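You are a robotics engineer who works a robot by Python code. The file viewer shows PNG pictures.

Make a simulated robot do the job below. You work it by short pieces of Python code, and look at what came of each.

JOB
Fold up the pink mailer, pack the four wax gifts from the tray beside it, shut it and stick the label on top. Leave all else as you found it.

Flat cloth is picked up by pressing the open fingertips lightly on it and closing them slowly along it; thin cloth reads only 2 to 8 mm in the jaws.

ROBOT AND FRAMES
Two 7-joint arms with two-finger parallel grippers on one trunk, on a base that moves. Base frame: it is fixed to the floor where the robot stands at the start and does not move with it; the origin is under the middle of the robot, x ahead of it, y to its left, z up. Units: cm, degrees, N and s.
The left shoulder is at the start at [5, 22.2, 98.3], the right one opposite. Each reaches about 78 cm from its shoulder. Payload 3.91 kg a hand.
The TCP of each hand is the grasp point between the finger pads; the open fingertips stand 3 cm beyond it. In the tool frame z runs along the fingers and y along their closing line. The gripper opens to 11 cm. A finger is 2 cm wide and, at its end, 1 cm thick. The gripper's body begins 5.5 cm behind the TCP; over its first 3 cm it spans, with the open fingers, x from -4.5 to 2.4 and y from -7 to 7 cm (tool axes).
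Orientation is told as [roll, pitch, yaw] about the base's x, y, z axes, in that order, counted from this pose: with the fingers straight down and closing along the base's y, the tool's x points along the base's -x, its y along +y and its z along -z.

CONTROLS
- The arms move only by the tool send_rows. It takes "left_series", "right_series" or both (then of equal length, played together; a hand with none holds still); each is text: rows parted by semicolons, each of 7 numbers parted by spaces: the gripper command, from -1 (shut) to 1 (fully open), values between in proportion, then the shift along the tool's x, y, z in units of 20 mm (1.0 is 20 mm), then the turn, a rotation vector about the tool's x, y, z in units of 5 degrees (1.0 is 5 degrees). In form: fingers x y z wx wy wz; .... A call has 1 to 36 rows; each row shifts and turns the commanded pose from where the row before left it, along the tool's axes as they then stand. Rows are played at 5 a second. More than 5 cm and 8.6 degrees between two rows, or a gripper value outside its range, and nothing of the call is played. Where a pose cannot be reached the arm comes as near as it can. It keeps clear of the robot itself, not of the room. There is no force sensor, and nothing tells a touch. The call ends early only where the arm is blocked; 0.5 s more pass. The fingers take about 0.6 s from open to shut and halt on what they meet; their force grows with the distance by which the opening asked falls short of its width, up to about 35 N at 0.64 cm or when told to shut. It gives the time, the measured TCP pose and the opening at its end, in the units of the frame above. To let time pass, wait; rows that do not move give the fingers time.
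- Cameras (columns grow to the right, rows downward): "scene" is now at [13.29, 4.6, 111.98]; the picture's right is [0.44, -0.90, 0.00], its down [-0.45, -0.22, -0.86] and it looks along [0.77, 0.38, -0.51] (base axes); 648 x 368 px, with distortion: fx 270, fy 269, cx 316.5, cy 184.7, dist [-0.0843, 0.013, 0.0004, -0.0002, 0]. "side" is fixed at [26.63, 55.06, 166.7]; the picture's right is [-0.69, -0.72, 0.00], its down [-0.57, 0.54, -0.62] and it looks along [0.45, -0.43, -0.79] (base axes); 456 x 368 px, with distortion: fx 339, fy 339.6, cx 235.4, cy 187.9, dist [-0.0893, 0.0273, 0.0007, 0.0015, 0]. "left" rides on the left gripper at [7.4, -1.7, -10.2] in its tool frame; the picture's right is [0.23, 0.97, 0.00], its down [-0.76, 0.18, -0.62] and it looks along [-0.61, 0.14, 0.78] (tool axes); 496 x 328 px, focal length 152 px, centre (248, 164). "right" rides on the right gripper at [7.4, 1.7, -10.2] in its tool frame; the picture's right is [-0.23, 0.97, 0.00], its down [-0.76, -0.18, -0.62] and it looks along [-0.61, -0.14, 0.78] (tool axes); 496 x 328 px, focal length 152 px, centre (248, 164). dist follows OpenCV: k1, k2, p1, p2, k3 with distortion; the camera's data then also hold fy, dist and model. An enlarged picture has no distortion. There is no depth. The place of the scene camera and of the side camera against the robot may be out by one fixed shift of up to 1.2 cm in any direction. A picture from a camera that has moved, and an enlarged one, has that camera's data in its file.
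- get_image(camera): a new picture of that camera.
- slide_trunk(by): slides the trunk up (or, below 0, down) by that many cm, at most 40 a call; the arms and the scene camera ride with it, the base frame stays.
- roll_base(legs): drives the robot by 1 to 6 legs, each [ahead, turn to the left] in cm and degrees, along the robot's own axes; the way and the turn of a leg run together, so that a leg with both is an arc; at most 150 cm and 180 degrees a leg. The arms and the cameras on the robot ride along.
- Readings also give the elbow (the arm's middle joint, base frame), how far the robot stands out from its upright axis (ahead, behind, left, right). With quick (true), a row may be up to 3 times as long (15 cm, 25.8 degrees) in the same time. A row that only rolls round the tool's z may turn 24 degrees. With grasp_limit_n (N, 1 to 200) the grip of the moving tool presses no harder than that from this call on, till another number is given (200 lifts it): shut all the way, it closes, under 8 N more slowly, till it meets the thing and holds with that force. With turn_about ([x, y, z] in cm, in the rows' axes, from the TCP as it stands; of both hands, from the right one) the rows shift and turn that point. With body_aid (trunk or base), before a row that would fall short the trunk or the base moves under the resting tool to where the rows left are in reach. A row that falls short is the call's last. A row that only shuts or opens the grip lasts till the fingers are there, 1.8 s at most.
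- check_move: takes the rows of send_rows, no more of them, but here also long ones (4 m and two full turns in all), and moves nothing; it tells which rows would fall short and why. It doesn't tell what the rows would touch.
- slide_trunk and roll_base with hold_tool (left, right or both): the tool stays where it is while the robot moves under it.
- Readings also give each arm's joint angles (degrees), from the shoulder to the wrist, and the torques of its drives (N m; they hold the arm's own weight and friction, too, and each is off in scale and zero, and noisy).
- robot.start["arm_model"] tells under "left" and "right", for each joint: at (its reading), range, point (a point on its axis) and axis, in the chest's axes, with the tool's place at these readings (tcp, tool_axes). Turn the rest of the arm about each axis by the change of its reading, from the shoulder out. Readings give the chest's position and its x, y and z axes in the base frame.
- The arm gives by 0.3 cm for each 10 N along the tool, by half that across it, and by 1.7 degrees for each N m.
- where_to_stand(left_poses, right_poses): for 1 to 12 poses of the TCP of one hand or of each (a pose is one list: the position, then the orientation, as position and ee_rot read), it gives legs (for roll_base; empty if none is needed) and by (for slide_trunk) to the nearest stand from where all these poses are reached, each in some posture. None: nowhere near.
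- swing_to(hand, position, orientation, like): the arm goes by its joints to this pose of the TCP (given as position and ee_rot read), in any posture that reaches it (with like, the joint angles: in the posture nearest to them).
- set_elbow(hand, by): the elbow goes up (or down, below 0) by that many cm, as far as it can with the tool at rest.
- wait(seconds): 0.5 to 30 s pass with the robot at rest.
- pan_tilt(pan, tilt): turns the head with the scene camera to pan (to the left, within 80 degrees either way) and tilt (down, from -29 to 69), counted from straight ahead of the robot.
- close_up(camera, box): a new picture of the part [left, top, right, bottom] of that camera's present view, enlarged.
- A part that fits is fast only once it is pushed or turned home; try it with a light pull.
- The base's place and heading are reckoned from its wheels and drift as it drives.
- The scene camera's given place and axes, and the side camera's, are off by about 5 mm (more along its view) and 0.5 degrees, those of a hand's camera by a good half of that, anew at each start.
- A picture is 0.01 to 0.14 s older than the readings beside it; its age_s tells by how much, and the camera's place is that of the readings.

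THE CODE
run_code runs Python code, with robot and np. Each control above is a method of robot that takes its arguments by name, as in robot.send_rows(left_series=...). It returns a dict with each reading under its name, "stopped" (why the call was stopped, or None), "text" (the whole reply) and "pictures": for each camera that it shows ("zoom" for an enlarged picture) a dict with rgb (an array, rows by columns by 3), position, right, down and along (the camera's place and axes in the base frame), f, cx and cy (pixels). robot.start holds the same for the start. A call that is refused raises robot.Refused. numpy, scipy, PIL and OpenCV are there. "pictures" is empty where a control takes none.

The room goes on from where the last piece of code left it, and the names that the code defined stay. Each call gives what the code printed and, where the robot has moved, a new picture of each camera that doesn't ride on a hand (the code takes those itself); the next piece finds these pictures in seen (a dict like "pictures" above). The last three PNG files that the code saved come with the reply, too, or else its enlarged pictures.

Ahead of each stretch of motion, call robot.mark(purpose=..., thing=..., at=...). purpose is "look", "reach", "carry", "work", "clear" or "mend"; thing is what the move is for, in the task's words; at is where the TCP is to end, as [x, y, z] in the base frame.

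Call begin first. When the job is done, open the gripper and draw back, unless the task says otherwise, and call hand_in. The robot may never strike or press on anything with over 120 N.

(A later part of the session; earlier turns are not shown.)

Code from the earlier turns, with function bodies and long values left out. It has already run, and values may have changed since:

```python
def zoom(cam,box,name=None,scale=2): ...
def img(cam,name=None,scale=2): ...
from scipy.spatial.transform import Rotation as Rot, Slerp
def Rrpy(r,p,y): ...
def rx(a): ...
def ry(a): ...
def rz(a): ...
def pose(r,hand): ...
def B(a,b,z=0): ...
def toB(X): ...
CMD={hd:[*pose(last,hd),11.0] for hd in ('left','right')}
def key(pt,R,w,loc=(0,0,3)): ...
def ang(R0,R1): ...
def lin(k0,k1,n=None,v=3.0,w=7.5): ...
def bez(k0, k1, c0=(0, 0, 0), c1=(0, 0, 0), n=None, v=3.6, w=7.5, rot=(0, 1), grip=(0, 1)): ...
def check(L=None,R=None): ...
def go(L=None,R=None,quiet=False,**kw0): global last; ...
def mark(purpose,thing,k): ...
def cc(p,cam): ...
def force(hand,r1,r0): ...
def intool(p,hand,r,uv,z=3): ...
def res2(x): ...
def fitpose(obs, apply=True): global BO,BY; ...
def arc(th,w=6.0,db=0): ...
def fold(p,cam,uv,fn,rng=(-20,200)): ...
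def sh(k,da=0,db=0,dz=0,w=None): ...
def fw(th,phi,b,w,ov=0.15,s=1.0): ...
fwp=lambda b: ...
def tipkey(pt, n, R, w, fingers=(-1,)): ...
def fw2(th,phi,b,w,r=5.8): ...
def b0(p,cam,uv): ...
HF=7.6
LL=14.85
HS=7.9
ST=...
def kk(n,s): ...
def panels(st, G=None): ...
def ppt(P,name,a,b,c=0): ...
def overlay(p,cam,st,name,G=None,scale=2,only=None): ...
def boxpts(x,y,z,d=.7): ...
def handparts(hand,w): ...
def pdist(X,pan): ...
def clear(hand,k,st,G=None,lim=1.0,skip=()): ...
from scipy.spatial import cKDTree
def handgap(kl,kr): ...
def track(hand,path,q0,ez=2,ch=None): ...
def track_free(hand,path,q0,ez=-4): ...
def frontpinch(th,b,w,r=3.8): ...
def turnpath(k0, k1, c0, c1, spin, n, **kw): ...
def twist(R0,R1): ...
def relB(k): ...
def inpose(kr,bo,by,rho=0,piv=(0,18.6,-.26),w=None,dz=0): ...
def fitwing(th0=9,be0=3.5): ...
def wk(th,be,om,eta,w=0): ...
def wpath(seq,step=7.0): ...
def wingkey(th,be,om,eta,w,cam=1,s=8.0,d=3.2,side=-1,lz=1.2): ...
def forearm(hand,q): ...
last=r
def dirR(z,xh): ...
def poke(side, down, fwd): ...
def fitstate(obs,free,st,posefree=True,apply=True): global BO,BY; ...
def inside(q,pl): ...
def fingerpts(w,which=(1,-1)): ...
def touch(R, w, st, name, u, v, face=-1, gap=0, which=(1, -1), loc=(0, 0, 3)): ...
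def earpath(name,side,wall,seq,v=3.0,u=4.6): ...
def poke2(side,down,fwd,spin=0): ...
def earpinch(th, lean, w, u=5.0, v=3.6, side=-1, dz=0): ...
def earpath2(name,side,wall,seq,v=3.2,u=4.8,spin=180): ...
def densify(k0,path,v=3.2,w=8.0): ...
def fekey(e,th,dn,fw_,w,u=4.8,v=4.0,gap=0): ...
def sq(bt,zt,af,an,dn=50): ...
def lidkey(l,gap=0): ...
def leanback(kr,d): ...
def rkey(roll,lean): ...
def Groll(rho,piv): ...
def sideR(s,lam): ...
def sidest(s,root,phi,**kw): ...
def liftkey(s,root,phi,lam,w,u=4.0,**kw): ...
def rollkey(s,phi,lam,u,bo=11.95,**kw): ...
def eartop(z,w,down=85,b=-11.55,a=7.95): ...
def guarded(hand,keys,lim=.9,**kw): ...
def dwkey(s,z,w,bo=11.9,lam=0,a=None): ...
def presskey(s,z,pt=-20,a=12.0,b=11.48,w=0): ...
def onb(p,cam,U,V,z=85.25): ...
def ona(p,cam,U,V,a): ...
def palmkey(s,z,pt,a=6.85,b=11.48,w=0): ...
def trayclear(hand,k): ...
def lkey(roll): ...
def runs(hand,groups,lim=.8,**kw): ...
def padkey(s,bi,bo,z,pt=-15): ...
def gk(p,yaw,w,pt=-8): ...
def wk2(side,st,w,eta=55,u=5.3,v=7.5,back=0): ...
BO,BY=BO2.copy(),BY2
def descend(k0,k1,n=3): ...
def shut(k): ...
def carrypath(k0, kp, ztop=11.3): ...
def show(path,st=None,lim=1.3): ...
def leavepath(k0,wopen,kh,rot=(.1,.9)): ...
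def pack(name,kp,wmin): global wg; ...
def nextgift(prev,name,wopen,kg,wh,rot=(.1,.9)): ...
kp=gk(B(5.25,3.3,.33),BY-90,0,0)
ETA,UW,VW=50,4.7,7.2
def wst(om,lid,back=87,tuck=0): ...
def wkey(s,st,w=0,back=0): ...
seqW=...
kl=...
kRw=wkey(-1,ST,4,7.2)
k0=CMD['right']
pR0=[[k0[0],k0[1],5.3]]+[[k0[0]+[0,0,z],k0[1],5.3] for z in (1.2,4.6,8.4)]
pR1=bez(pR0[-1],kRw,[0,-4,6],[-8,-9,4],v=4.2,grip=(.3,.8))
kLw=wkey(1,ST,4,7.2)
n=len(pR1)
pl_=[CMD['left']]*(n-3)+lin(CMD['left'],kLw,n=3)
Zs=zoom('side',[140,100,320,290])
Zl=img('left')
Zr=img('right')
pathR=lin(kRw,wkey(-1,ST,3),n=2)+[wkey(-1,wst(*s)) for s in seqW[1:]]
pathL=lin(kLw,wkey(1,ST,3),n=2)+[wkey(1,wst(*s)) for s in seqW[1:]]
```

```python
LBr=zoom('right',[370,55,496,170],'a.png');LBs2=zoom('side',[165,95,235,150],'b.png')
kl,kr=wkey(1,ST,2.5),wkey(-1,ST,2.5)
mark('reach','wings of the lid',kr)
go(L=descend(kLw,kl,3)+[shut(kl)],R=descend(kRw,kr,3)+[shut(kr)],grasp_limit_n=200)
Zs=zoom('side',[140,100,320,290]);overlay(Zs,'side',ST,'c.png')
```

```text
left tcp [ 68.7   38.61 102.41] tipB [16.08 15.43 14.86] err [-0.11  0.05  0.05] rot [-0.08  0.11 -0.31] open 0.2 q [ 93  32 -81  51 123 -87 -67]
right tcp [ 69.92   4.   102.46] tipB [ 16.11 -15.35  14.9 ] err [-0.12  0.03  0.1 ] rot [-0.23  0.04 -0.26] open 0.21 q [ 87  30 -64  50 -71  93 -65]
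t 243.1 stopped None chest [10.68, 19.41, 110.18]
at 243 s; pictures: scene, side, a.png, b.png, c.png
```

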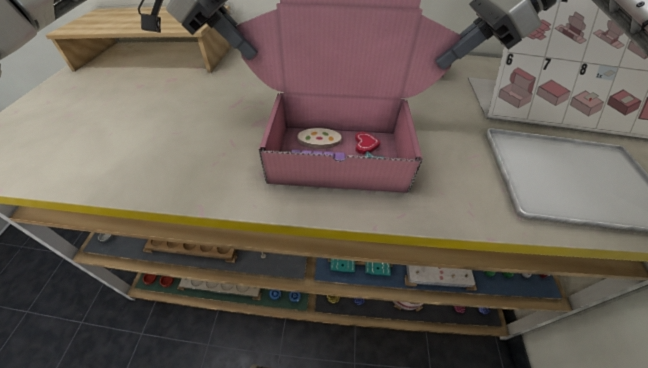

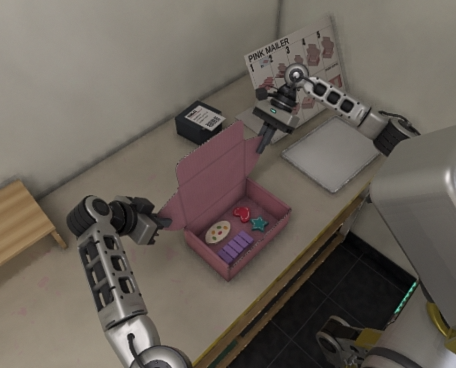

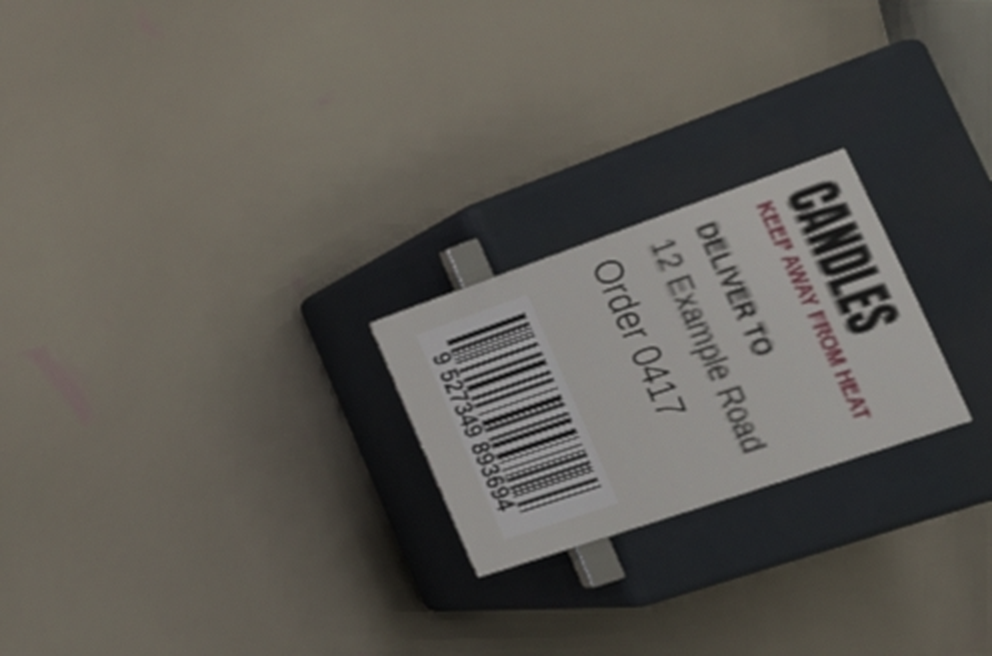

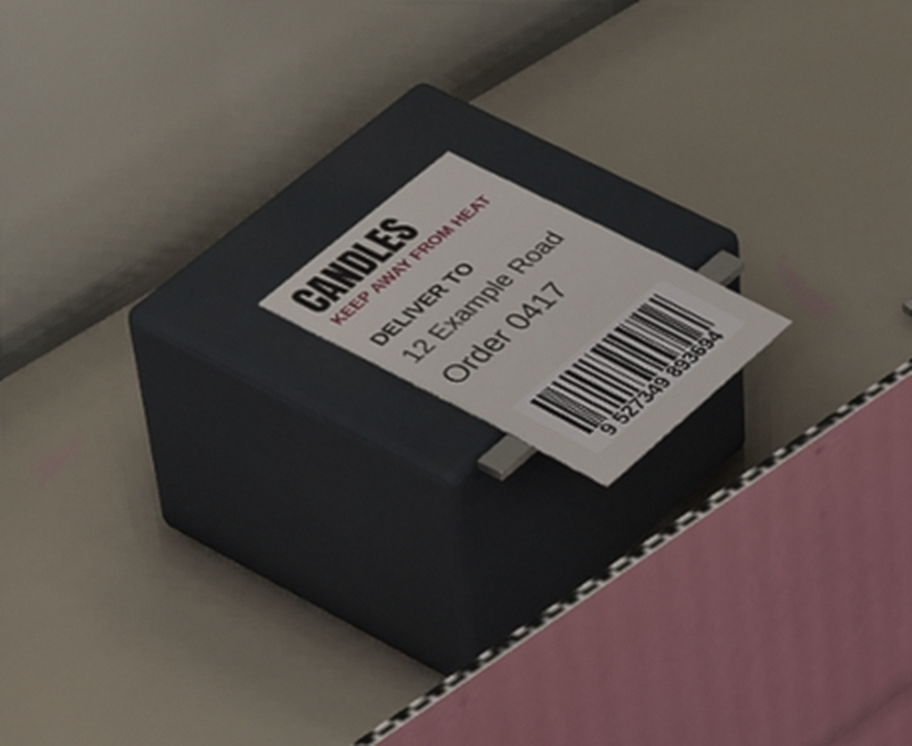

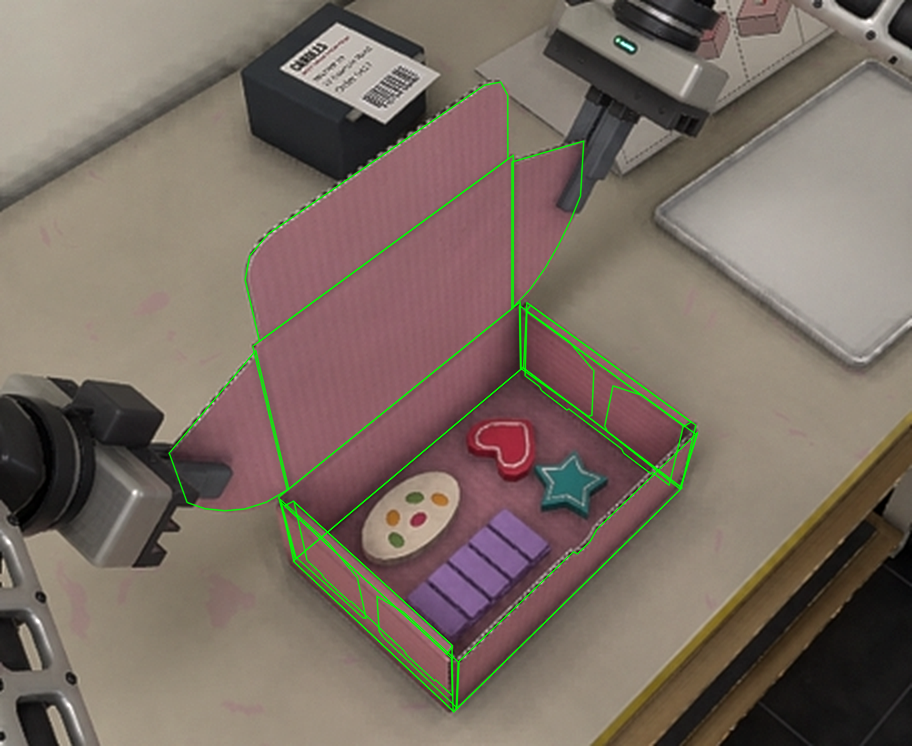

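```python
pl_=[wkey(1,wst(*s)) for s in seqW[1:]];pr_=[wkey(-1,wst(*s)) for s in seqW[1:]]
mark('work','wings of the lid',pr_[11])
go(L=pl_[:5],R=pr_[:5])
def errs(): return max(np.linalg.norm(pose(last,hd)[0]-CMD[hd][0]) for hd in ('left','right'))
if errs()<.6 and max(last['left_opening'],last['right_opening'])<.6: go(L=pl_[5:11],R=pr_[5:11]);st=wst(*seqW[11])
else: st=wst(*seqW[5])
print(st)
Zs=zoom('side',[140,100,320,290]);Zc=zoom('scene',[200,0,480,200]);Zl=img('left')
overlay(Zs,'side',st,'a.png');overlay(Zc,'scene',st,'b.png');overlay(Zl,'left',st,'c.png')
```

```text
left tcp [ 65.39  36.84 102.72] tipB [13.77 14.24 15.06] err [-0.03  0.02 -0.04] rot [-0.14 -0.25 -0.19] open 0.18 q [ 99  48 -89  90 104 -62  -6]
right tcp [ 66.55   5.36 102.79] tipB [ 13.83 -14.35  15.12] err [ 0.03 -0.11  0.03] rot [-0.12 -0.1  -0.17] open 0.21 q [ 85  45 -69  89 -86  72  -5]
t 244.6 stopped None chest [10.77, 19.46, 110.52]
left tcp [ 62.83  32.11 102.83] tipB [11.78 11.   15.15] err [-0.14  0.16  0.03] rot [-0.02  0.    0.08] open 0.18 q [ 111   34 -101  105   72  -74   73]
right tcp [ 63.9  10.3 102.9] tipB [ 12.08 -10.72  15.22] err [0.17 0.14 0.1 ] rot [-0.15  0.19 -0.49] open 0.2 q [  93   34  -79  105 -118   88   67]
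t 246.3 stopped None chest [10.66, 19.49, 110.64]
{'front': 87.8, 'back': 87, 'lid': -1, 'tuck': 0, 'wing1': 88, 'wing_1': 88, 'fe1': 90, 'fe_1': 90, 'be1': 90, 'be_1': 90, 'root1': 90, 'root_1': 90, 'sa1': 90, 'sa_1': 90, 'sb1': 90, 'sb_1': 90}
at 246 s; pictures: scene, side, a.png, b.png, c.png
```

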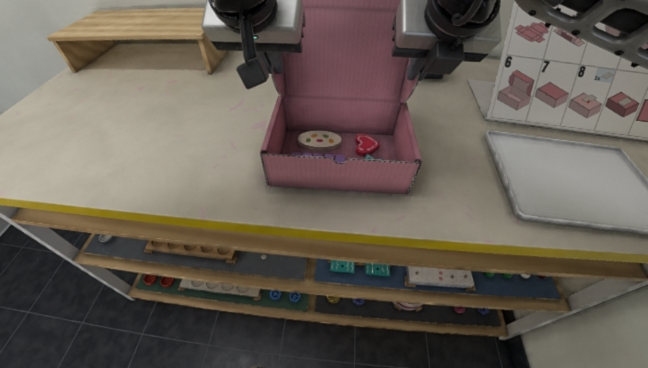

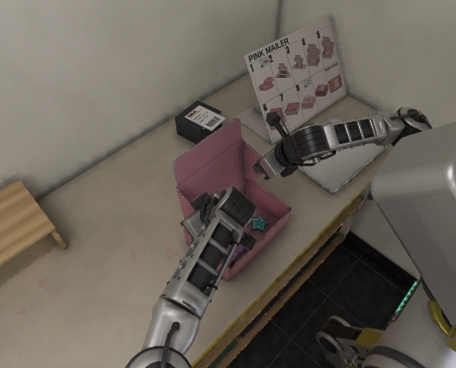

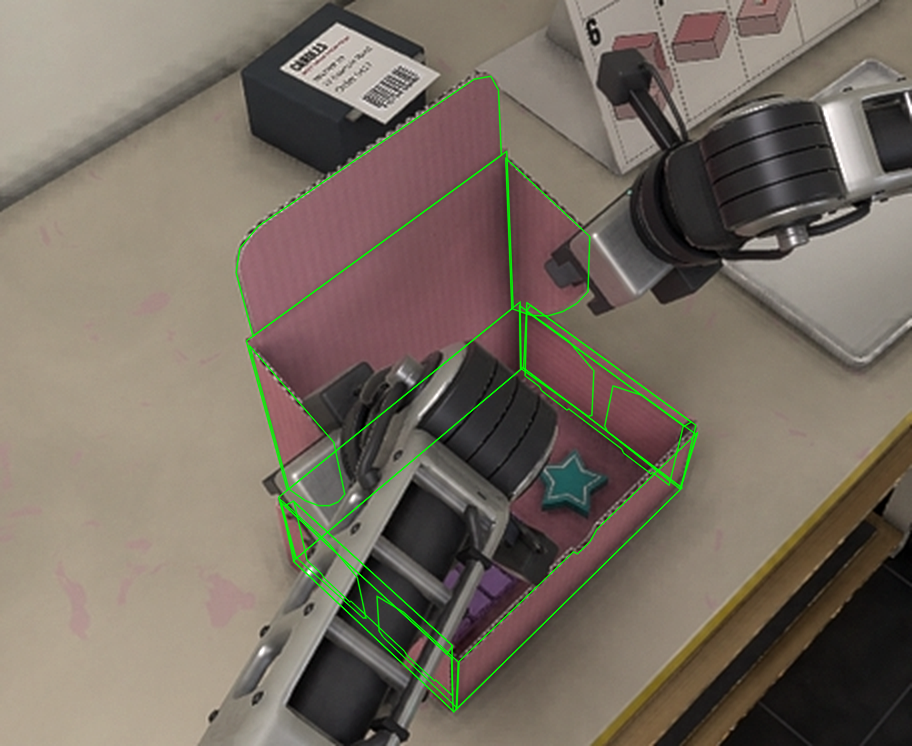

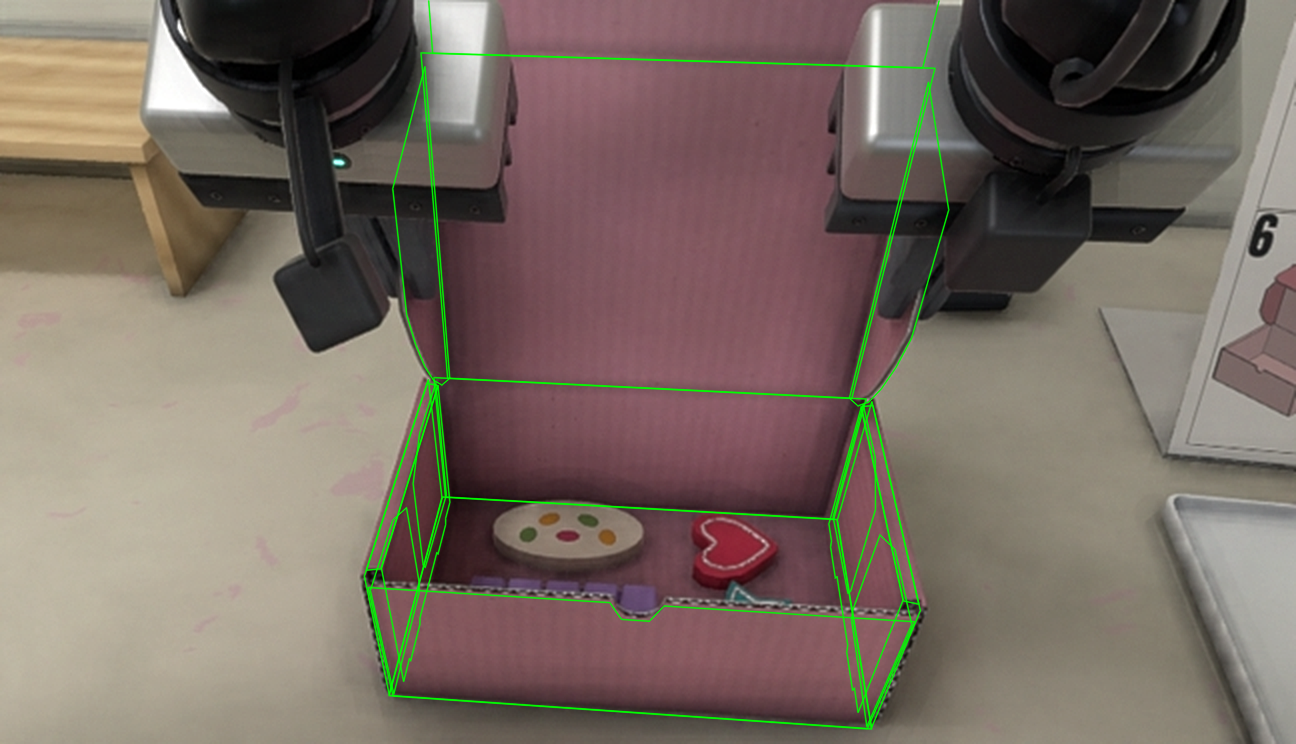

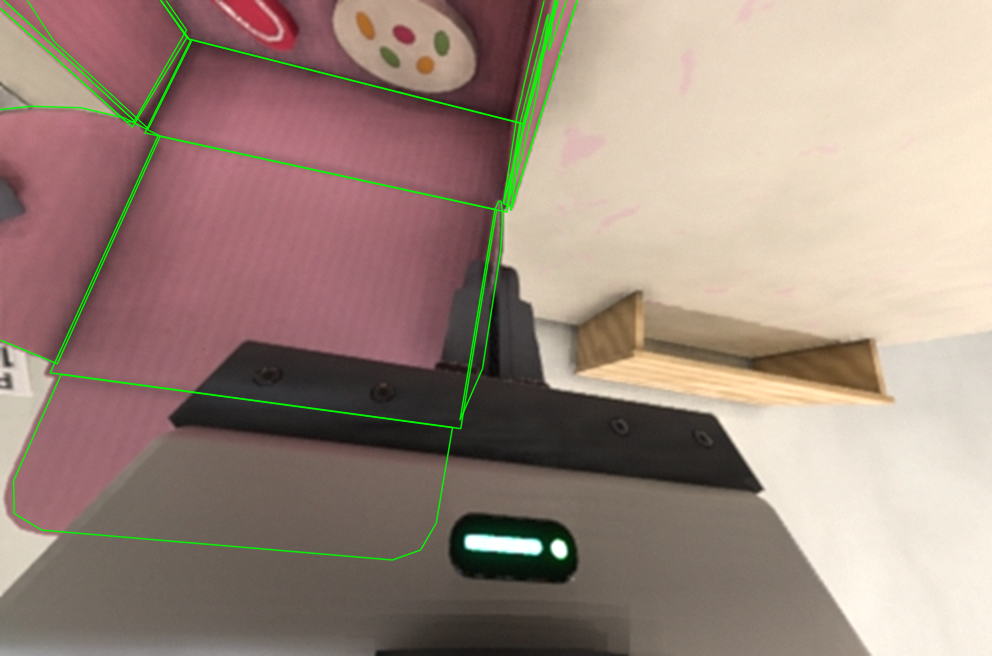

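```python
mark('work','lid of the mailer, wings led inside the walls',pr_[-1])
go(L=pl_[11:14],R=pr_[11:14]);st=wst(*seqW[14])
if errs()<.55: go(L=pl_[14:],R=pr_[14:]);st=wst(*seqW[-1])
print(st['lid'],forearm('left',last['left_joint angles']),forearm('right',last['right_joint angles']))
Zs=zoom('side',[140,130,320,300]);Zc=zoom('scene',[200,40,480,220]);Zr=img('right')
overlay(Zs,'side',st,'a.png');overlay(Zc,'scene',st,'b.png');Zl=zoom('left',[150,0,350,170],'c.png')
```

```text
left tcp [ 59.88  31.23 100.43] tipB [ 9.5  10.39 13.46] err [-0.21 -0.04  0.11] rot [ 0.19  0.09 -0.12] open 0.18 q [ 108   34 -108  122   43  -80  101]
right tcp [ 61.02  10.7  100.5 ] tipB [  9.92 -10.39  13.52] err [0.21 0.07 0.18] rot [ 0.09  0.17 -0.47] open 0.2 q [  88   36  -86  122 -145   90   88]
t 247.3 stopped None chest [10.65, 19.49, 110.65]
left tcp [57.83 31.28 96.36] tipB [ 7.93 10.54 10.49] err [-0.05  0.08  0.09] rot [ 0.02 -0.18  0.43] open 0.18 q [  98   29 -122  129    4  -96  120]
right tcp [58.67 10.57 96.35] tipB [  8.04 -10.42  10.47] err [0.07 0.02 0.08] rot [ 0.21  0.09 -0.05] open 0.19 q [ 118   12 -142  129 -163   90  146]
t 248.7 stopped None chest [10.65, 19.48, 110.69]
41 (11.9, array([ 41.,  56., 113.]), array([ 39.,  30., 100.])) (11.9, array([ 43.,  -7., 123.]), array([ 40.,  11., 100.]))
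at 249 s; pictures: scene, side, a.png, b.png, c.png
```

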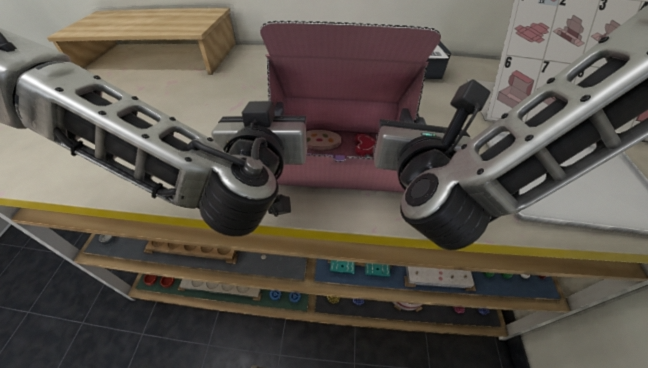

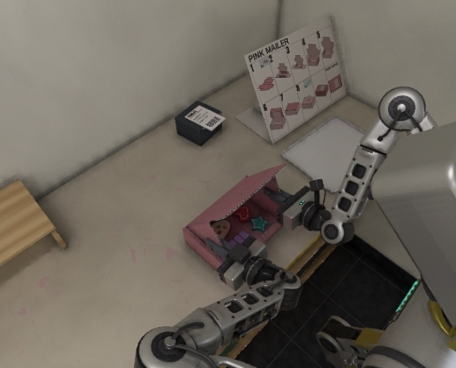

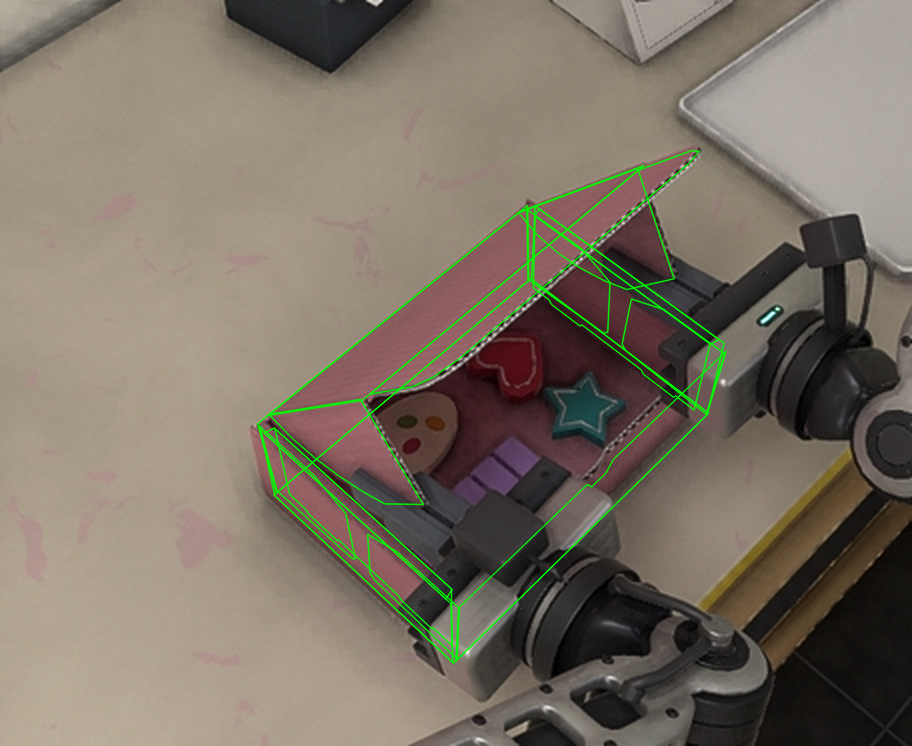

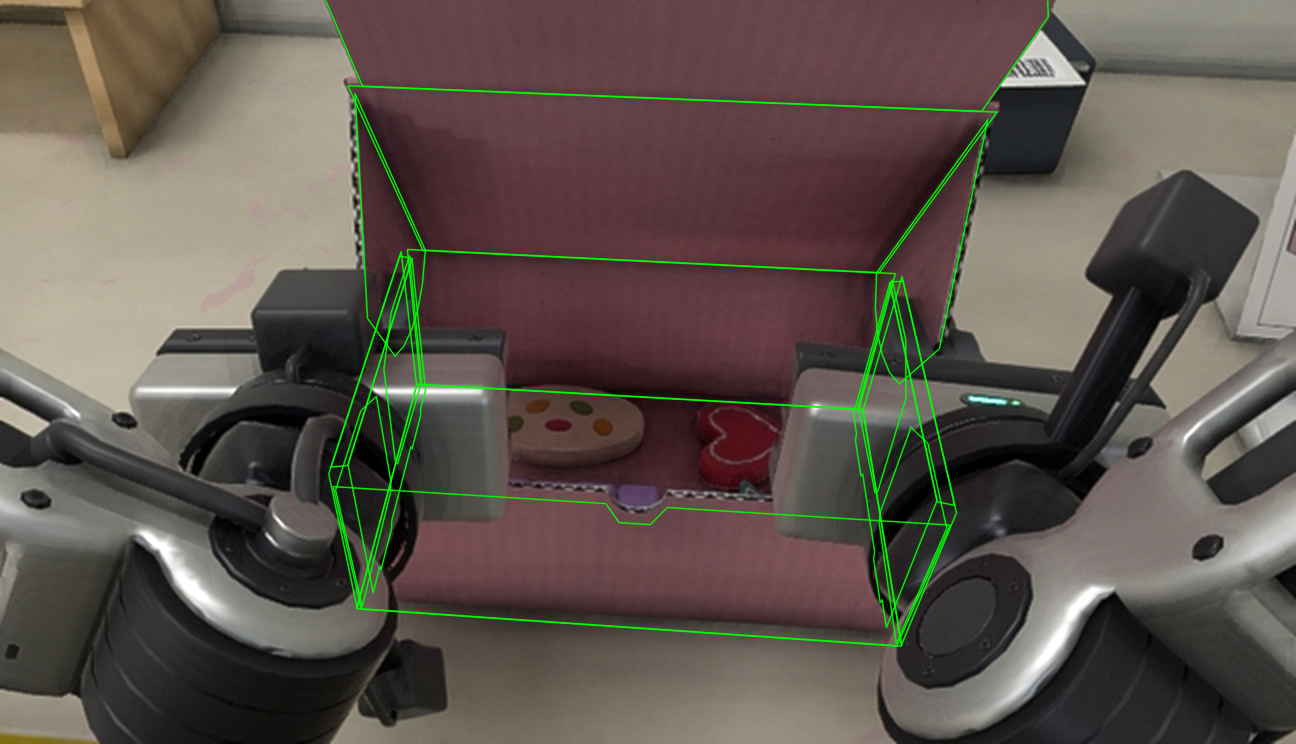

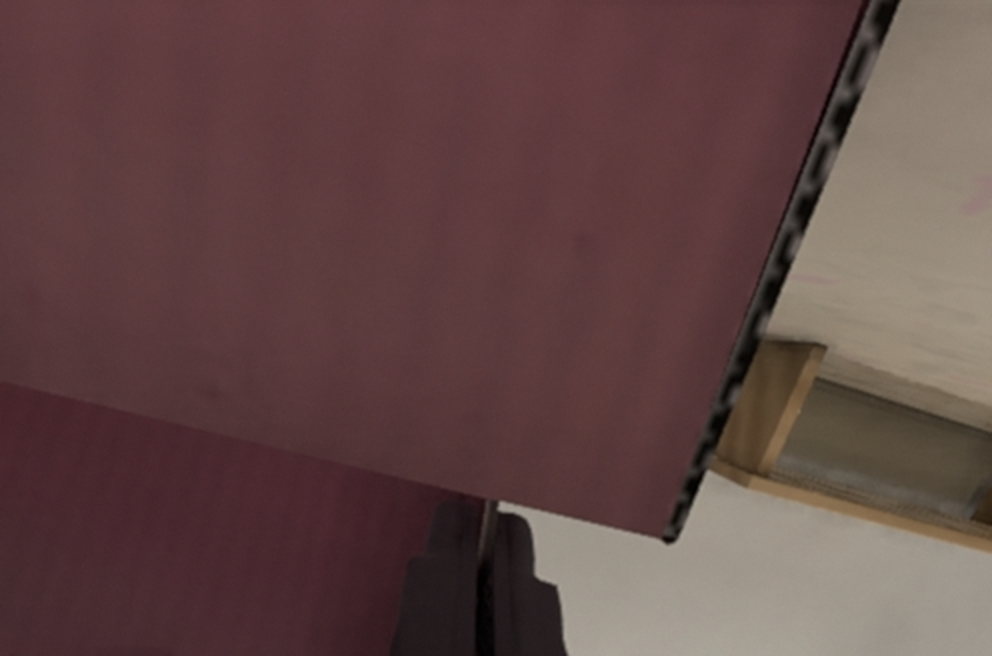

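```python
ST.update(wing1=93,wing_1=93,lid=38,back=90,front=89)
obs=[(Zc,'scene',('lid',LL,10.8,0),(348,82)),(Zc,'scene',('lid',LL,-10.8,0),(998,105)),(Zc,'scene',('front',HF,1.15,0),(609,488)),(Zc,'scene',('front',HF,-1.15,0),(664,492)),
(Zs,'side',('lid',LL,10.8,0),(363,399)),(Zs,'side',('lid',LL,-10.8,0),(644,166)),(Zs,'side',('root1',HS,15.62,0),(254,425)),(Zs,'side',('root1',0,15.62,0),(270,493)),(Zs,'side',('root_1',HS,15.62,0),(528,202)),
(Zs,'side',('wing1',6.98,11.65,0),(426,503)),(Zs,'side',('wing_1',6.98,11.65,0),(677,275)),(Zs,'side',('front',HF,-1.15,0),(606,451))]
fitstate(obs,['back','lid','front'],ST)
ST['wing_1']=88
def tst(e,tau,**kw): st=dict(ST,tuck=tau,**kw);st['lid']=180-e-st['back'];return st
def RT(p,roll=12): return rz(BY)@ry(-p)@rx(roll)@Rrpy(0,0,-90)
def tuckkey(st,p,w,s=4.6,gap=0,b=1.0,roll=12): return touch(RT(p,roll),w,st,'tuck',s,b,gap=gap,which=(-1,),loc=(0,-w/2,3))
def fargap(k,st):
    X=(fingerpts(k[2],(1,))@k[1].T+k[0]-BO)@rz(BY);P=panels(st);return round(float(min(pdist(X,P['lid']).min(),pdist(X,P['tuck']).min())),2)
e0=180-ST['back']-ST['lid'];print('e0',e0)
seqP=[(0,20,1.2),(0,20,0)]+[(t,20,0) for t in (18,36,54,72,90,106)]
pP=[(tuckkey(tst(e0,t),p,5.5,s=4.9,gap=g),tst(e0,t)) for t,p,g in seqP]
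for k,s in pP: print(s['tuck'],toB(k[0]+k[1]@[0,-2.75,3]).round(1),fargap(k,s),clear('right',k,s,lim=1.0),handgap(CMD['left'],k))
k0=CMD['right'];k1=[k0[0],k0[1],1.6];k2=[k0[0]-k0[1][:,2]*4.6+[0,0,.8],k0[1],1.9]
tr=bez(k2,pP[0][0],rz(BY)@[-9,-4,5],rz(BY)@[-3,-6,9],w=8.2,grip=(.55,1))
for k in tr: print('tr',toB(k[0]+k[1]@[0,0,3]).round(1),clear('right',k,ST,lim=1.5),handgap(CMD['left'],k))
path=[k1]+lin(k1,k2,n=2)+tr+[k for k,s in pP[1:]];r=check(R=path)
```

```text
pose [53.66 20.67  2.32] {'back': 92.3, 'lid': 34.6, 'front': 90.2} res [-0.7 -0.4  0.3  0.5 -0.7  0.6  2.1  0.3  0.1 -0.1 -0.3 -1.7  0.4  0.1 -0.1 -0.6  0.2 -0.2  0.   0.5 -0.6  0.7 -1.3 -0.5]
e0 53.1
0 [ 5.4  1.  24.8] 7.36 [] 11.0
0 [ 4.4  1.  24.1] 6.16 ['f-/tuck -0.1'] 10.0
18 [ 3.   1.  23.1] 5.22 ['f-/tuck -0.1'] 8.7
36 [ 2.   1.  21.7] 3.83 ['f-/tuck -0.1'] 7.2
54 [ 1.6  1.  20. ] 2.11 ['f-/tuck -0.0'] 5.5
72 [ 1.7  1.  18.2] 0.52 ['f+/lid 0.5', 'f+/tuck 0.6', 'f-/tuck -0.0'] 4.0
90 [ 2.4  1.  16.8] 0.17 ['f+/lid 0.2', 'f+/tuck 0.7', 'f-/tuck -0.0'] 3.1
106 [ 3.3  1.  15.8] 0.28 ['f+/lid 0.3', 'f-/tuck -0.0'] 3.2
tr [  1.9 -10.5  12.8] ['f+/wing_1 1.0'] 8.1
tr [  0.7 -10.7  14. ] [] 9.2
tr [ -0.2 -10.7  15.9] [] 10.5
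tr [ -0.4 -10.3  18.1] [] 11.8
tr [-0.1 -9.5 20.5] [] 12.5
tr [ 0.6 -8.5 22.8] ['f+/tuck 0.6'] 12.9
tr [ 1.7 -7.2 24.9] ['f+/tuck 0.0', 'f-/tuck 0.7'] 13.4
tr [ 3.  -5.8 26.7] ['f-/tuck 0.4'] 13.8
tr [ 4.4 -4.2 27.9] ['f-/tuck 1.0'] 14.1
tr [ 5.8 -2.5 28.4] [] 14.0
tr [ 7.  -0.9 28. ] [] 13.3
tr [ 7.7  0.3 26.9] [] 12.2
tr [ 7.9  1.  25.7] ['f-/tuck 1.1'] 11.0
check: right hand would fall short: row 5, 6, 7, 8 (row 5: joint 4 at its end (1 is at the shoulder); short by 1.1 cm and 4.0 degrees; another posture of the arm reaches the last pose; with body_aid the robot looks for a place from which the rows are in reach)
at 249 s; pictures: scene, side
```

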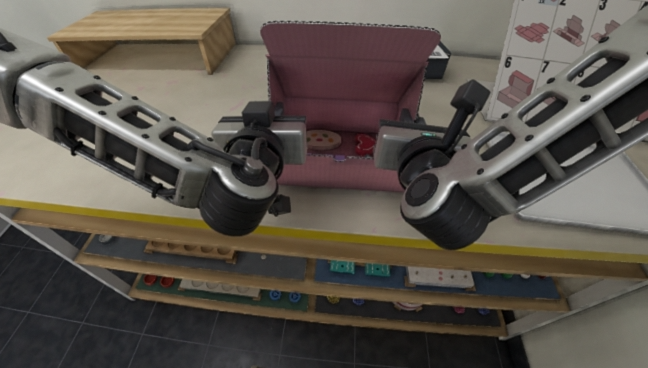

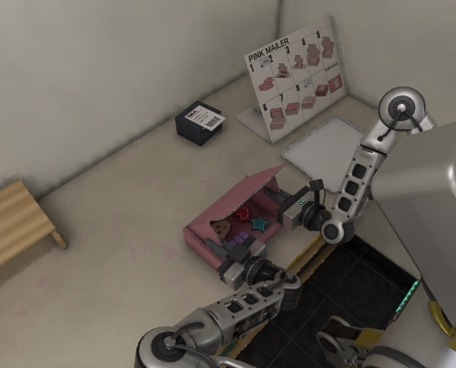

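```python
SHR=np.array([16.3,-2.6,110.3]);SHL=np.array([15,42,110.3])
_hp={}
def cloud(hand,w):
    k_=(hand,round(w*2)/2)
    if k_ not in _hp:
        X=np.concatenate(list(handparts(hand,k_[1]).values()));rng=np.random.default_rng(0)
        _,ix=np.unique(np.round(X/1.1),axis=0,return_index=True);_hp[k_]=X[ix]
    return _hp[k_]
def boxcloud(st,names=None,step=.7):
    out=[]
    for n,(o_,u,v,nn,pl) in panels(st).items():
        if names and n not in names: continue
        pl=np.array(pl);g=np.mgrid[pl[:,0].min():pl[:,0].max():step,pl[:,1].min():pl[:,1].max():step].reshape(2,-1).T;g=g[inside(g,pl)]
        e=np.concatenate([a+(b-a)*np.linspace(0,1,max(2,int(np.linalg.norm(b-a)/.4)))[:,None] for a,b in zip(pl,np.roll(pl,-1,0))])
        g=np.r_[g,e];out.append(o_+g[:,:1]*u+g[:,1:]*v)
    return np.concatenate(out)@rz(BY).T+BO
def search(hand,k0,k1,obst,n,x0,grip=(.5,1),need=1.8,skip=(1,1),iters=500,wr=23.8):
    T=cKDTree(obst);S=SHR if hand=='right' else SHL;rng=np.random.default_rng(1)
    def mk(x): return bez(k0,k1,rz(BY)@x[:3],rz(BY)@x[3:6],n=n,rot=(np.clip(x[6],0,.3),np.clip(x[7],.7,1)),grip=grip)
    def cost(x):
        p=mk(x);c=0;prev=k0
        for i,k in enumerate(p):
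            c+=np.linalg.norm(k[0]-prev[0])*.1+max(0,np.linalg.norm(k[0]-prev[0])-4.5)*5+max(0,ang(k[1],prev[1])-8.4)*3
            for kk_ in ([k,[(k[0]+prev[0])/2,k[1],k[2]]] if skip[0]<=i<n-skip[1] else []):
                X=cloud(hand,k[2])@kk_[1].T+kk_[0];c+=5*max(0,need-T.query(X)[0].min())+5*max(0,86.5-X[X[:,0]>44,2].min(initial=99))
            d=np.linalg.norm(k[0]-k[1][:,2]*19-S);c+=3*max(0,wr-d)+3*max(0,d-57);prev=k
        return c
    x=np.array(x0,float);c=cost(x);sg=np.array([2.5]*6+[.05,.05])
    for it in range(iters):
        y=x+sg*rng.normal(size=8)*(1-.8*it/iters)*(rng.random(8)<.6);d=cost(y)
        if d<c: x,c=y,d
    print('cost',round(c,2),x.round(2));return mk(x)
def handcloud(hand,k): return cloud(hand,k[2])@k[1].T+k[0]
k2=[k0[0]-k0[1][:,2]*4.4+[0,0,.5],k0[1],1.9]
obst=np.r_[boxcloud(ST),handcloud('left',CMD['left'])]
tr=search('right',k2,pP[0][0],obst,16,[-3,-14,6,0,-10,10,0,1],wr=22.8)
for k in tr: print('tr',toB(k[0]+k[1]@[0,0,3]).round(1),clear('right',k,ST,lim=1.5),round(np.linalg.norm(k[0]-k[1][:,2]*19-SHR),1))
path=[k1]+lin(k1,k2,n=2)+tr+[k for k,s in pP[1:]];r=check(R=path)
```

```text
cost 12.48 [ -8.33  -2.67  13.47  35.75 -35.9    0.78  -0.08   0.78]
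tr [  2.3 -10.5  13.4] ['f+/wing_1 0.7', 'f-/wing_1 1.4'] 22.8
tr [  2.3 -11.3  15.5] [] 21.5
tr [  3.4 -12.6  17.7] [] 22.3
tr [  5.5 -14.1  19.5] [] 25.0
tr [  8.2 -15.6  21. ] [] 29.2
tr [ 11.4 -17.   22.3] [] 34.1
tr [ 14.9 -18.1  23.5] [] 39.6
tr [ 18.6 -18.7  24.6] [] 45.4
tr [ 21.5 -16.9  25.7] [] 50.2
tr [ 20.3 -13.   26. ] [] 51.0
tr [18.  -9.8 26. ] [] 51.0
tr [15.5 -7.  25.9] [] 51.1
tr [13.1 -4.5 25.8] [] 50.4
tr [11.1 -2.2 25.8] [] 49.3
tr [ 9.3 -0.4 25.8] [] 48.4
tr [ 7.9  1.  25.7] ['f-/tuck 1.1'] 47.7
check: right hand would fall short: row 5 (row 5: joint 4 at its end (1 is at the shoulder); short by 0.6 cm and 2.0 degrees; another posture of the arm reaches the last pose; with body_aid the robot looks for a place from which the rows are in reach)
at 249 s; pictures: scene, side
```

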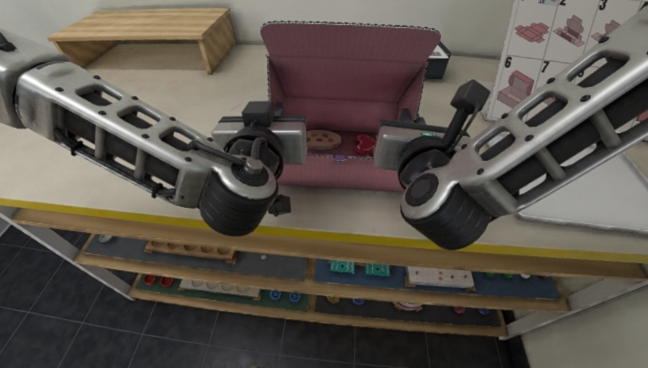

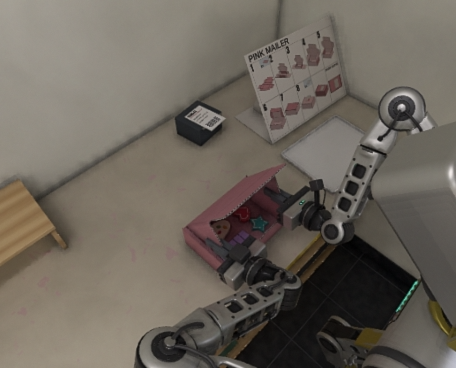

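```python
from scipy.interpolate import CubicSpline
from scipy.spatial.transform import RotationSpline
def spline(keys,v=4.0,w=8.2,ease=True):
    tips=np.array([k[0]+k[1]@[0,0,3] for k in keys])
    d=[max(np.linalg.norm(a-b)/v,ang(ka[1],kb[1])/w,.3) for a,b,ka,kb in zip(tips,tips[1:],keys,keys[1:])];t=np.r_[0,np.cumsum(d)]
    cs=CubicSpline(t,tips,bc_type='natural');rs=RotationSpline(t,Rot.from_matrix([k[1] for k in keys]))
    s=np.linspace(0,t[-1],400);Rs=rs(s);Ps=cs(s)-Rs.apply([0,0,3])
    m=np.r_[0,np.cumsum(np.maximum(np.linalg.norm(np.diff(Ps,axis=0),axis=1)/v,np.degrees((Rs[1:]*Rs[:-1].inv()).magnitude())/w))]
    n=int(np.ceil(m[-1]+(.5 if ease else 0)));q=np.arange(1,n+1)/(n-.5 if ease else n)
    if ease: q[-1]=1;q[-2]=min(q[-2],1-.45/n) if n>1 else 1
    out=[]
    for x in np.interp(np.minimum(q,1)*m[-1],m,s):
        R=rs(x).as_matrix();out.append([cs(x)-R@[0,0,3],R,float(np.interp(x,t,[k[2] for k in keys]))])
    return out
def Rel(el,spin,roll=0): return rz(BY)@ry(-(90-el))@rx(roll)@Rrpy(0,0,180)@rz(-spin)
print(ang(Rel(70,90,12),RT(20)),ang(Rel(12,0),k0[1]))
W=[k1,key(B(5.6,-10.5,11.0),Rel(19,0),1.9),key(B(2.6,-10.7,12.4),Rel(30,0),1.9),key(B(2.2,-14,16.5),Rel(46,35,6),1.9),key(B(5.5,-14.3,22.5),Rel(64,72,12),3.2),key(B(8.2,-9.5,26),RT(20),5.5),pP[0][0]]
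tr=spline(W)
for k in tr: print('tr',toB(k[0]+k[1]@[0,0,3]).round(1),clear('right',k,ST,lim=1.3),round(np.linalg.norm(k[0]-k[1][:,2]*19-SHR),1))
path=[k1]+tr+[k for k,s in pP[1:]];r=check(R=path)
```

```text
3.182541907325294e-14 3.257877757426847
tr [  5.6 -10.5  11. ] ['f+/wing_1 0.4', 'f-/wing_1 1.2'] 26.5
tr [  3.4 -10.6  12. ] ['f+/wing_1 0.5', 'f-/wing_1 1.1'] 24.9
tr [  1.6 -11.   13.1] [] 24.2
tr [  1.  -11.6  14.1] [] 24.3
tr [  1.1 -12.3  14.8] [] 24.7
tr [  1.4 -13.   15.5] [] 25.4
tr [  1.9 -13.7  16.1] [] 26.3
tr [  2.5 -14.4  16.9] [] 27.5
tr [  2.9 -15.   17.9] [] 29.3
tr [  3.5 -15.4  19. ] [] 31.6
tr [  4.2 -15.3  20.4] [] 34.3
tr [  5.1 -14.7  21.9] [] 37.1
tr [  6.1 -13.6  23.4] [] 40.0
tr [  7.3 -11.8  24.9] ['f-/tuck 0.8'] 42.9
tr [ 8.4 -8.6 26.2] [] 45.6
tr [ 8.5 -4.7 26.4] [] 46.7
tr [ 8.2 -0.9 26. ] [] 47.3
tr [ 7.9  1.  25.7] ['f-/tuck 1.1'] 47.7
check: every row is in reach
at 249 s; pictures: scene, side
```

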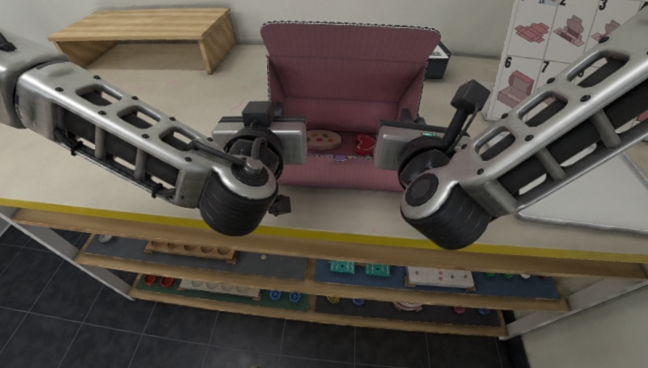

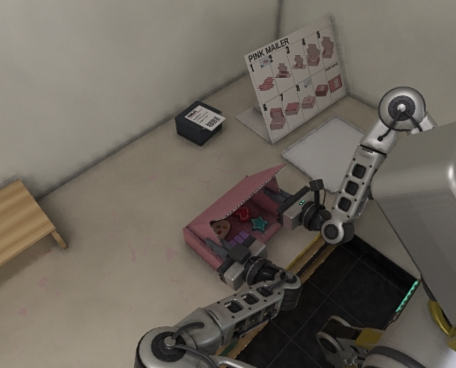

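```python
W[4]=key(B(6.3,-14.8,23.2),Rel(64,72,12),3.2);W[5]=key(B(8.7,-9.8,26.6),RT(20),5.5)
tr=spline(W)
print([clear('right',k,ST,lim=1.3) for k in tr[-7:]])
r=check(R=[k1]+tr)
if 'short' not in r['text']:
    mark('reach','tuck flap of the lid',tr[-1]);go(R=[k1]+tr)
Zs=zoom('side',[140,130,320,300]);Zc=zoom('scene',[200,0,480,220]);Zr=img('right')
overlay(Zs,'side',ST,'a.png');overlay(Zc,'scene',ST,'b.png');overlay(Zr,'right',ST,'c.png')
```

```text
[[], [], [], [], [], [], ['f-/tuck 1.1']]
check: every row is in reach
left tcp [57.8  31.24 96.39] tipB [ 7.5  10.48 10.5 ] err [-0.08  0.04  0.12] rot [0.18 0.27 0.  ] open 0.18 q [  98   29 -122  129    4  -96  120]
right tcp [ 60.67  21.39 113.79] tipB [ 8.03  1.05 25.78] err [0.09 0.06 0.06] rot [-0.19  0.19 -0.14] open 5.51 q [ 130   14 -107   79  -62   72  -31]
t 253.3 stopped None chest [10.66, 19.48, 110.63]
at 253 s; pictures: scene, side, a.png, b.png, c.png
```

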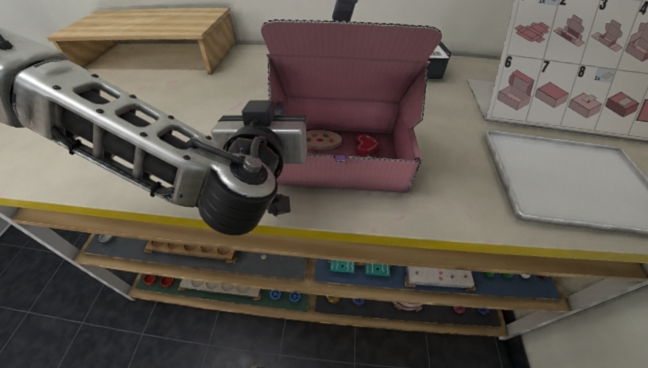

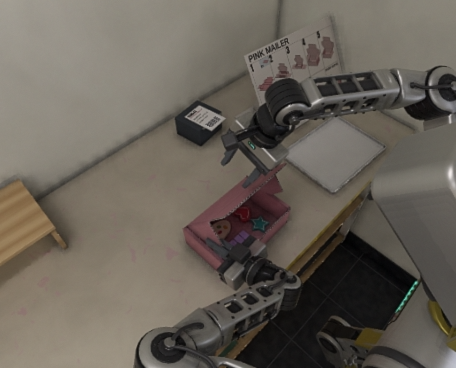

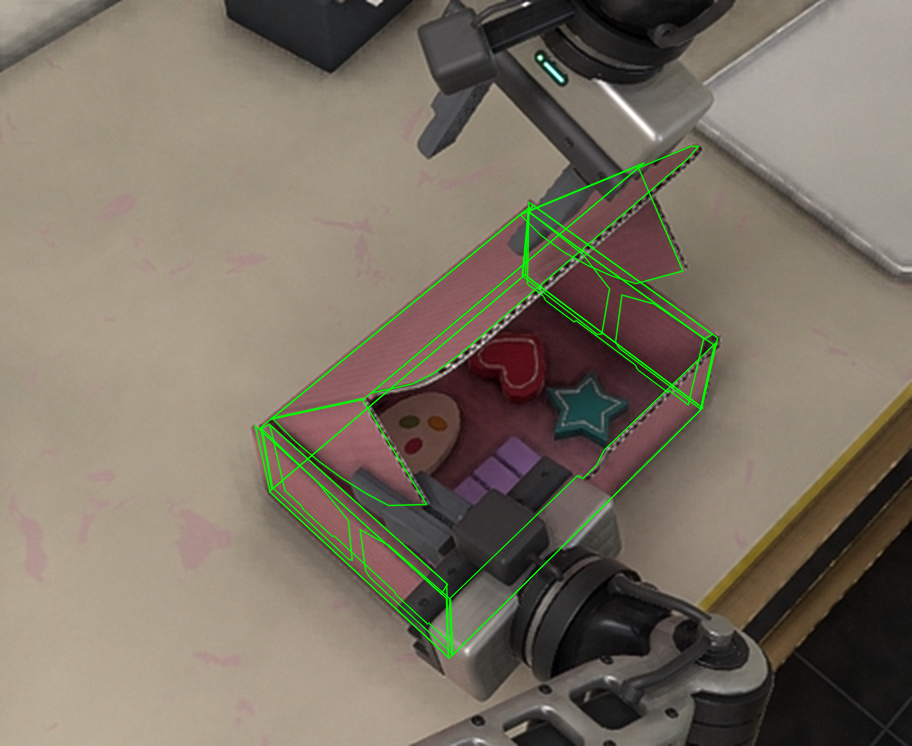

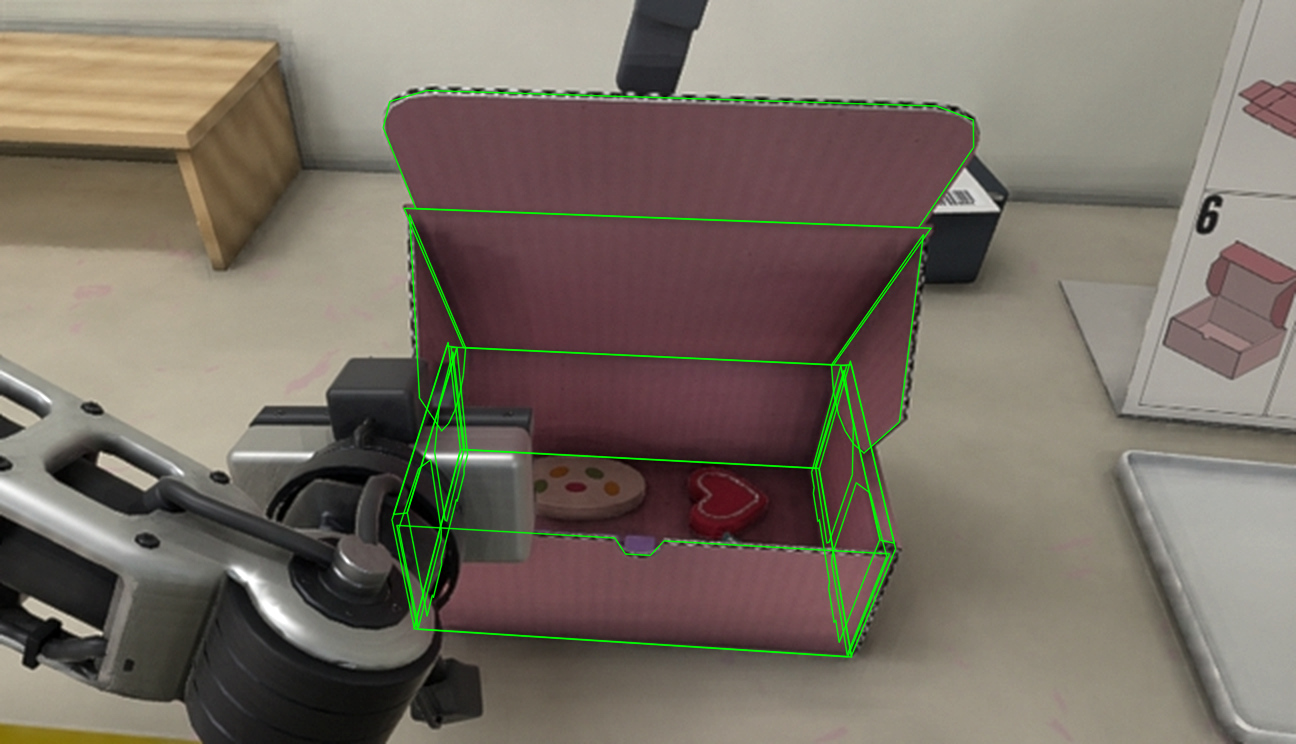

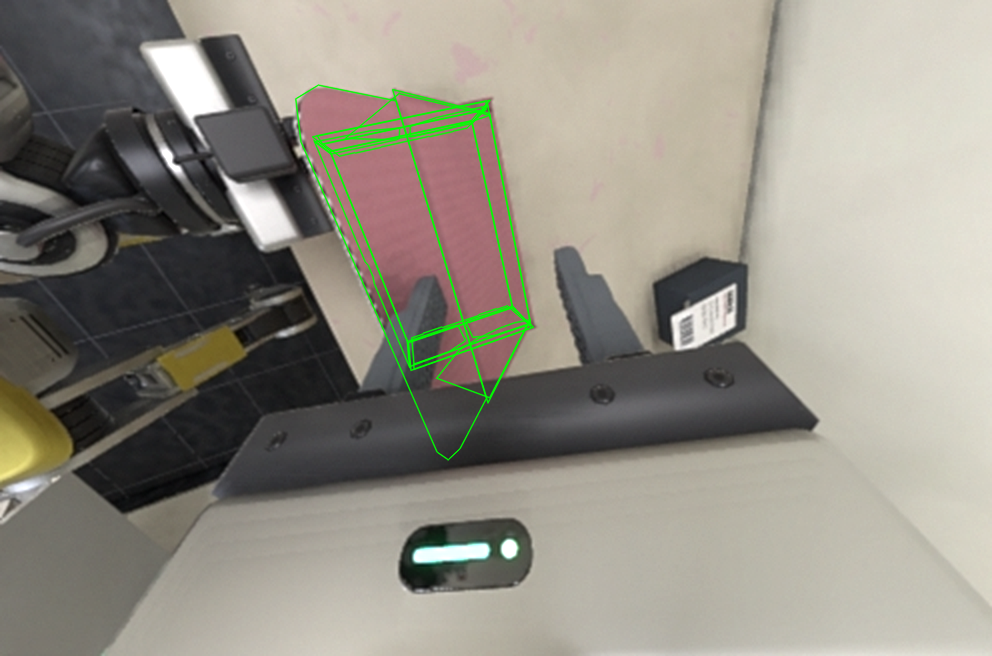

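```python
seqP=[(0,5.5),(13,5.5),(27,5.5),(41,5.9),(55,6.3),(69,6.3),(83,6.3),(96,6.3),(108,6.3)]
pP=[(tuckkey(tst(e0,t),20,w,s=4.8),tst(e0,t)) for t,w in seqP]
mark('work','tuck flap of the lid',pP[-1][0]);go(R=[k for k,s in pP[:5]])
st=pP[4][1]
Zs=zoom('side',[140,130,320,300]);Zc=zoom('scene',[200,0,480,220]);Zr=img('right')
overlay(Zs,'side',st,'a.png');overlay(Zc,'scene',st,'b.png');overlay(Zr,'right',st,'c.png')
```

```text
left tcp [57.64 30.99 96.35] tipB [ 7.34 10.21 10.52] err [-0.25 -0.2   0.08] rot [-0.04 -0.81 -0.45] open 0.18 q [  98   29 -122  129    3  -96  121]
right tcp [ 57.37  21.39 109.48] tipB [ 4.75  1.2  21.48] err [0.13 0.19 0.47] rot [ 0.44 -0.04 -0.6 ] open 6.24 q [ 131   18 -111   94  -66   64  -21]
t 254.7 stopped None chest [10.65, 19.49, 110.62]
at 255 s; pictures: scene, side, a.png, b.png, c.png
```

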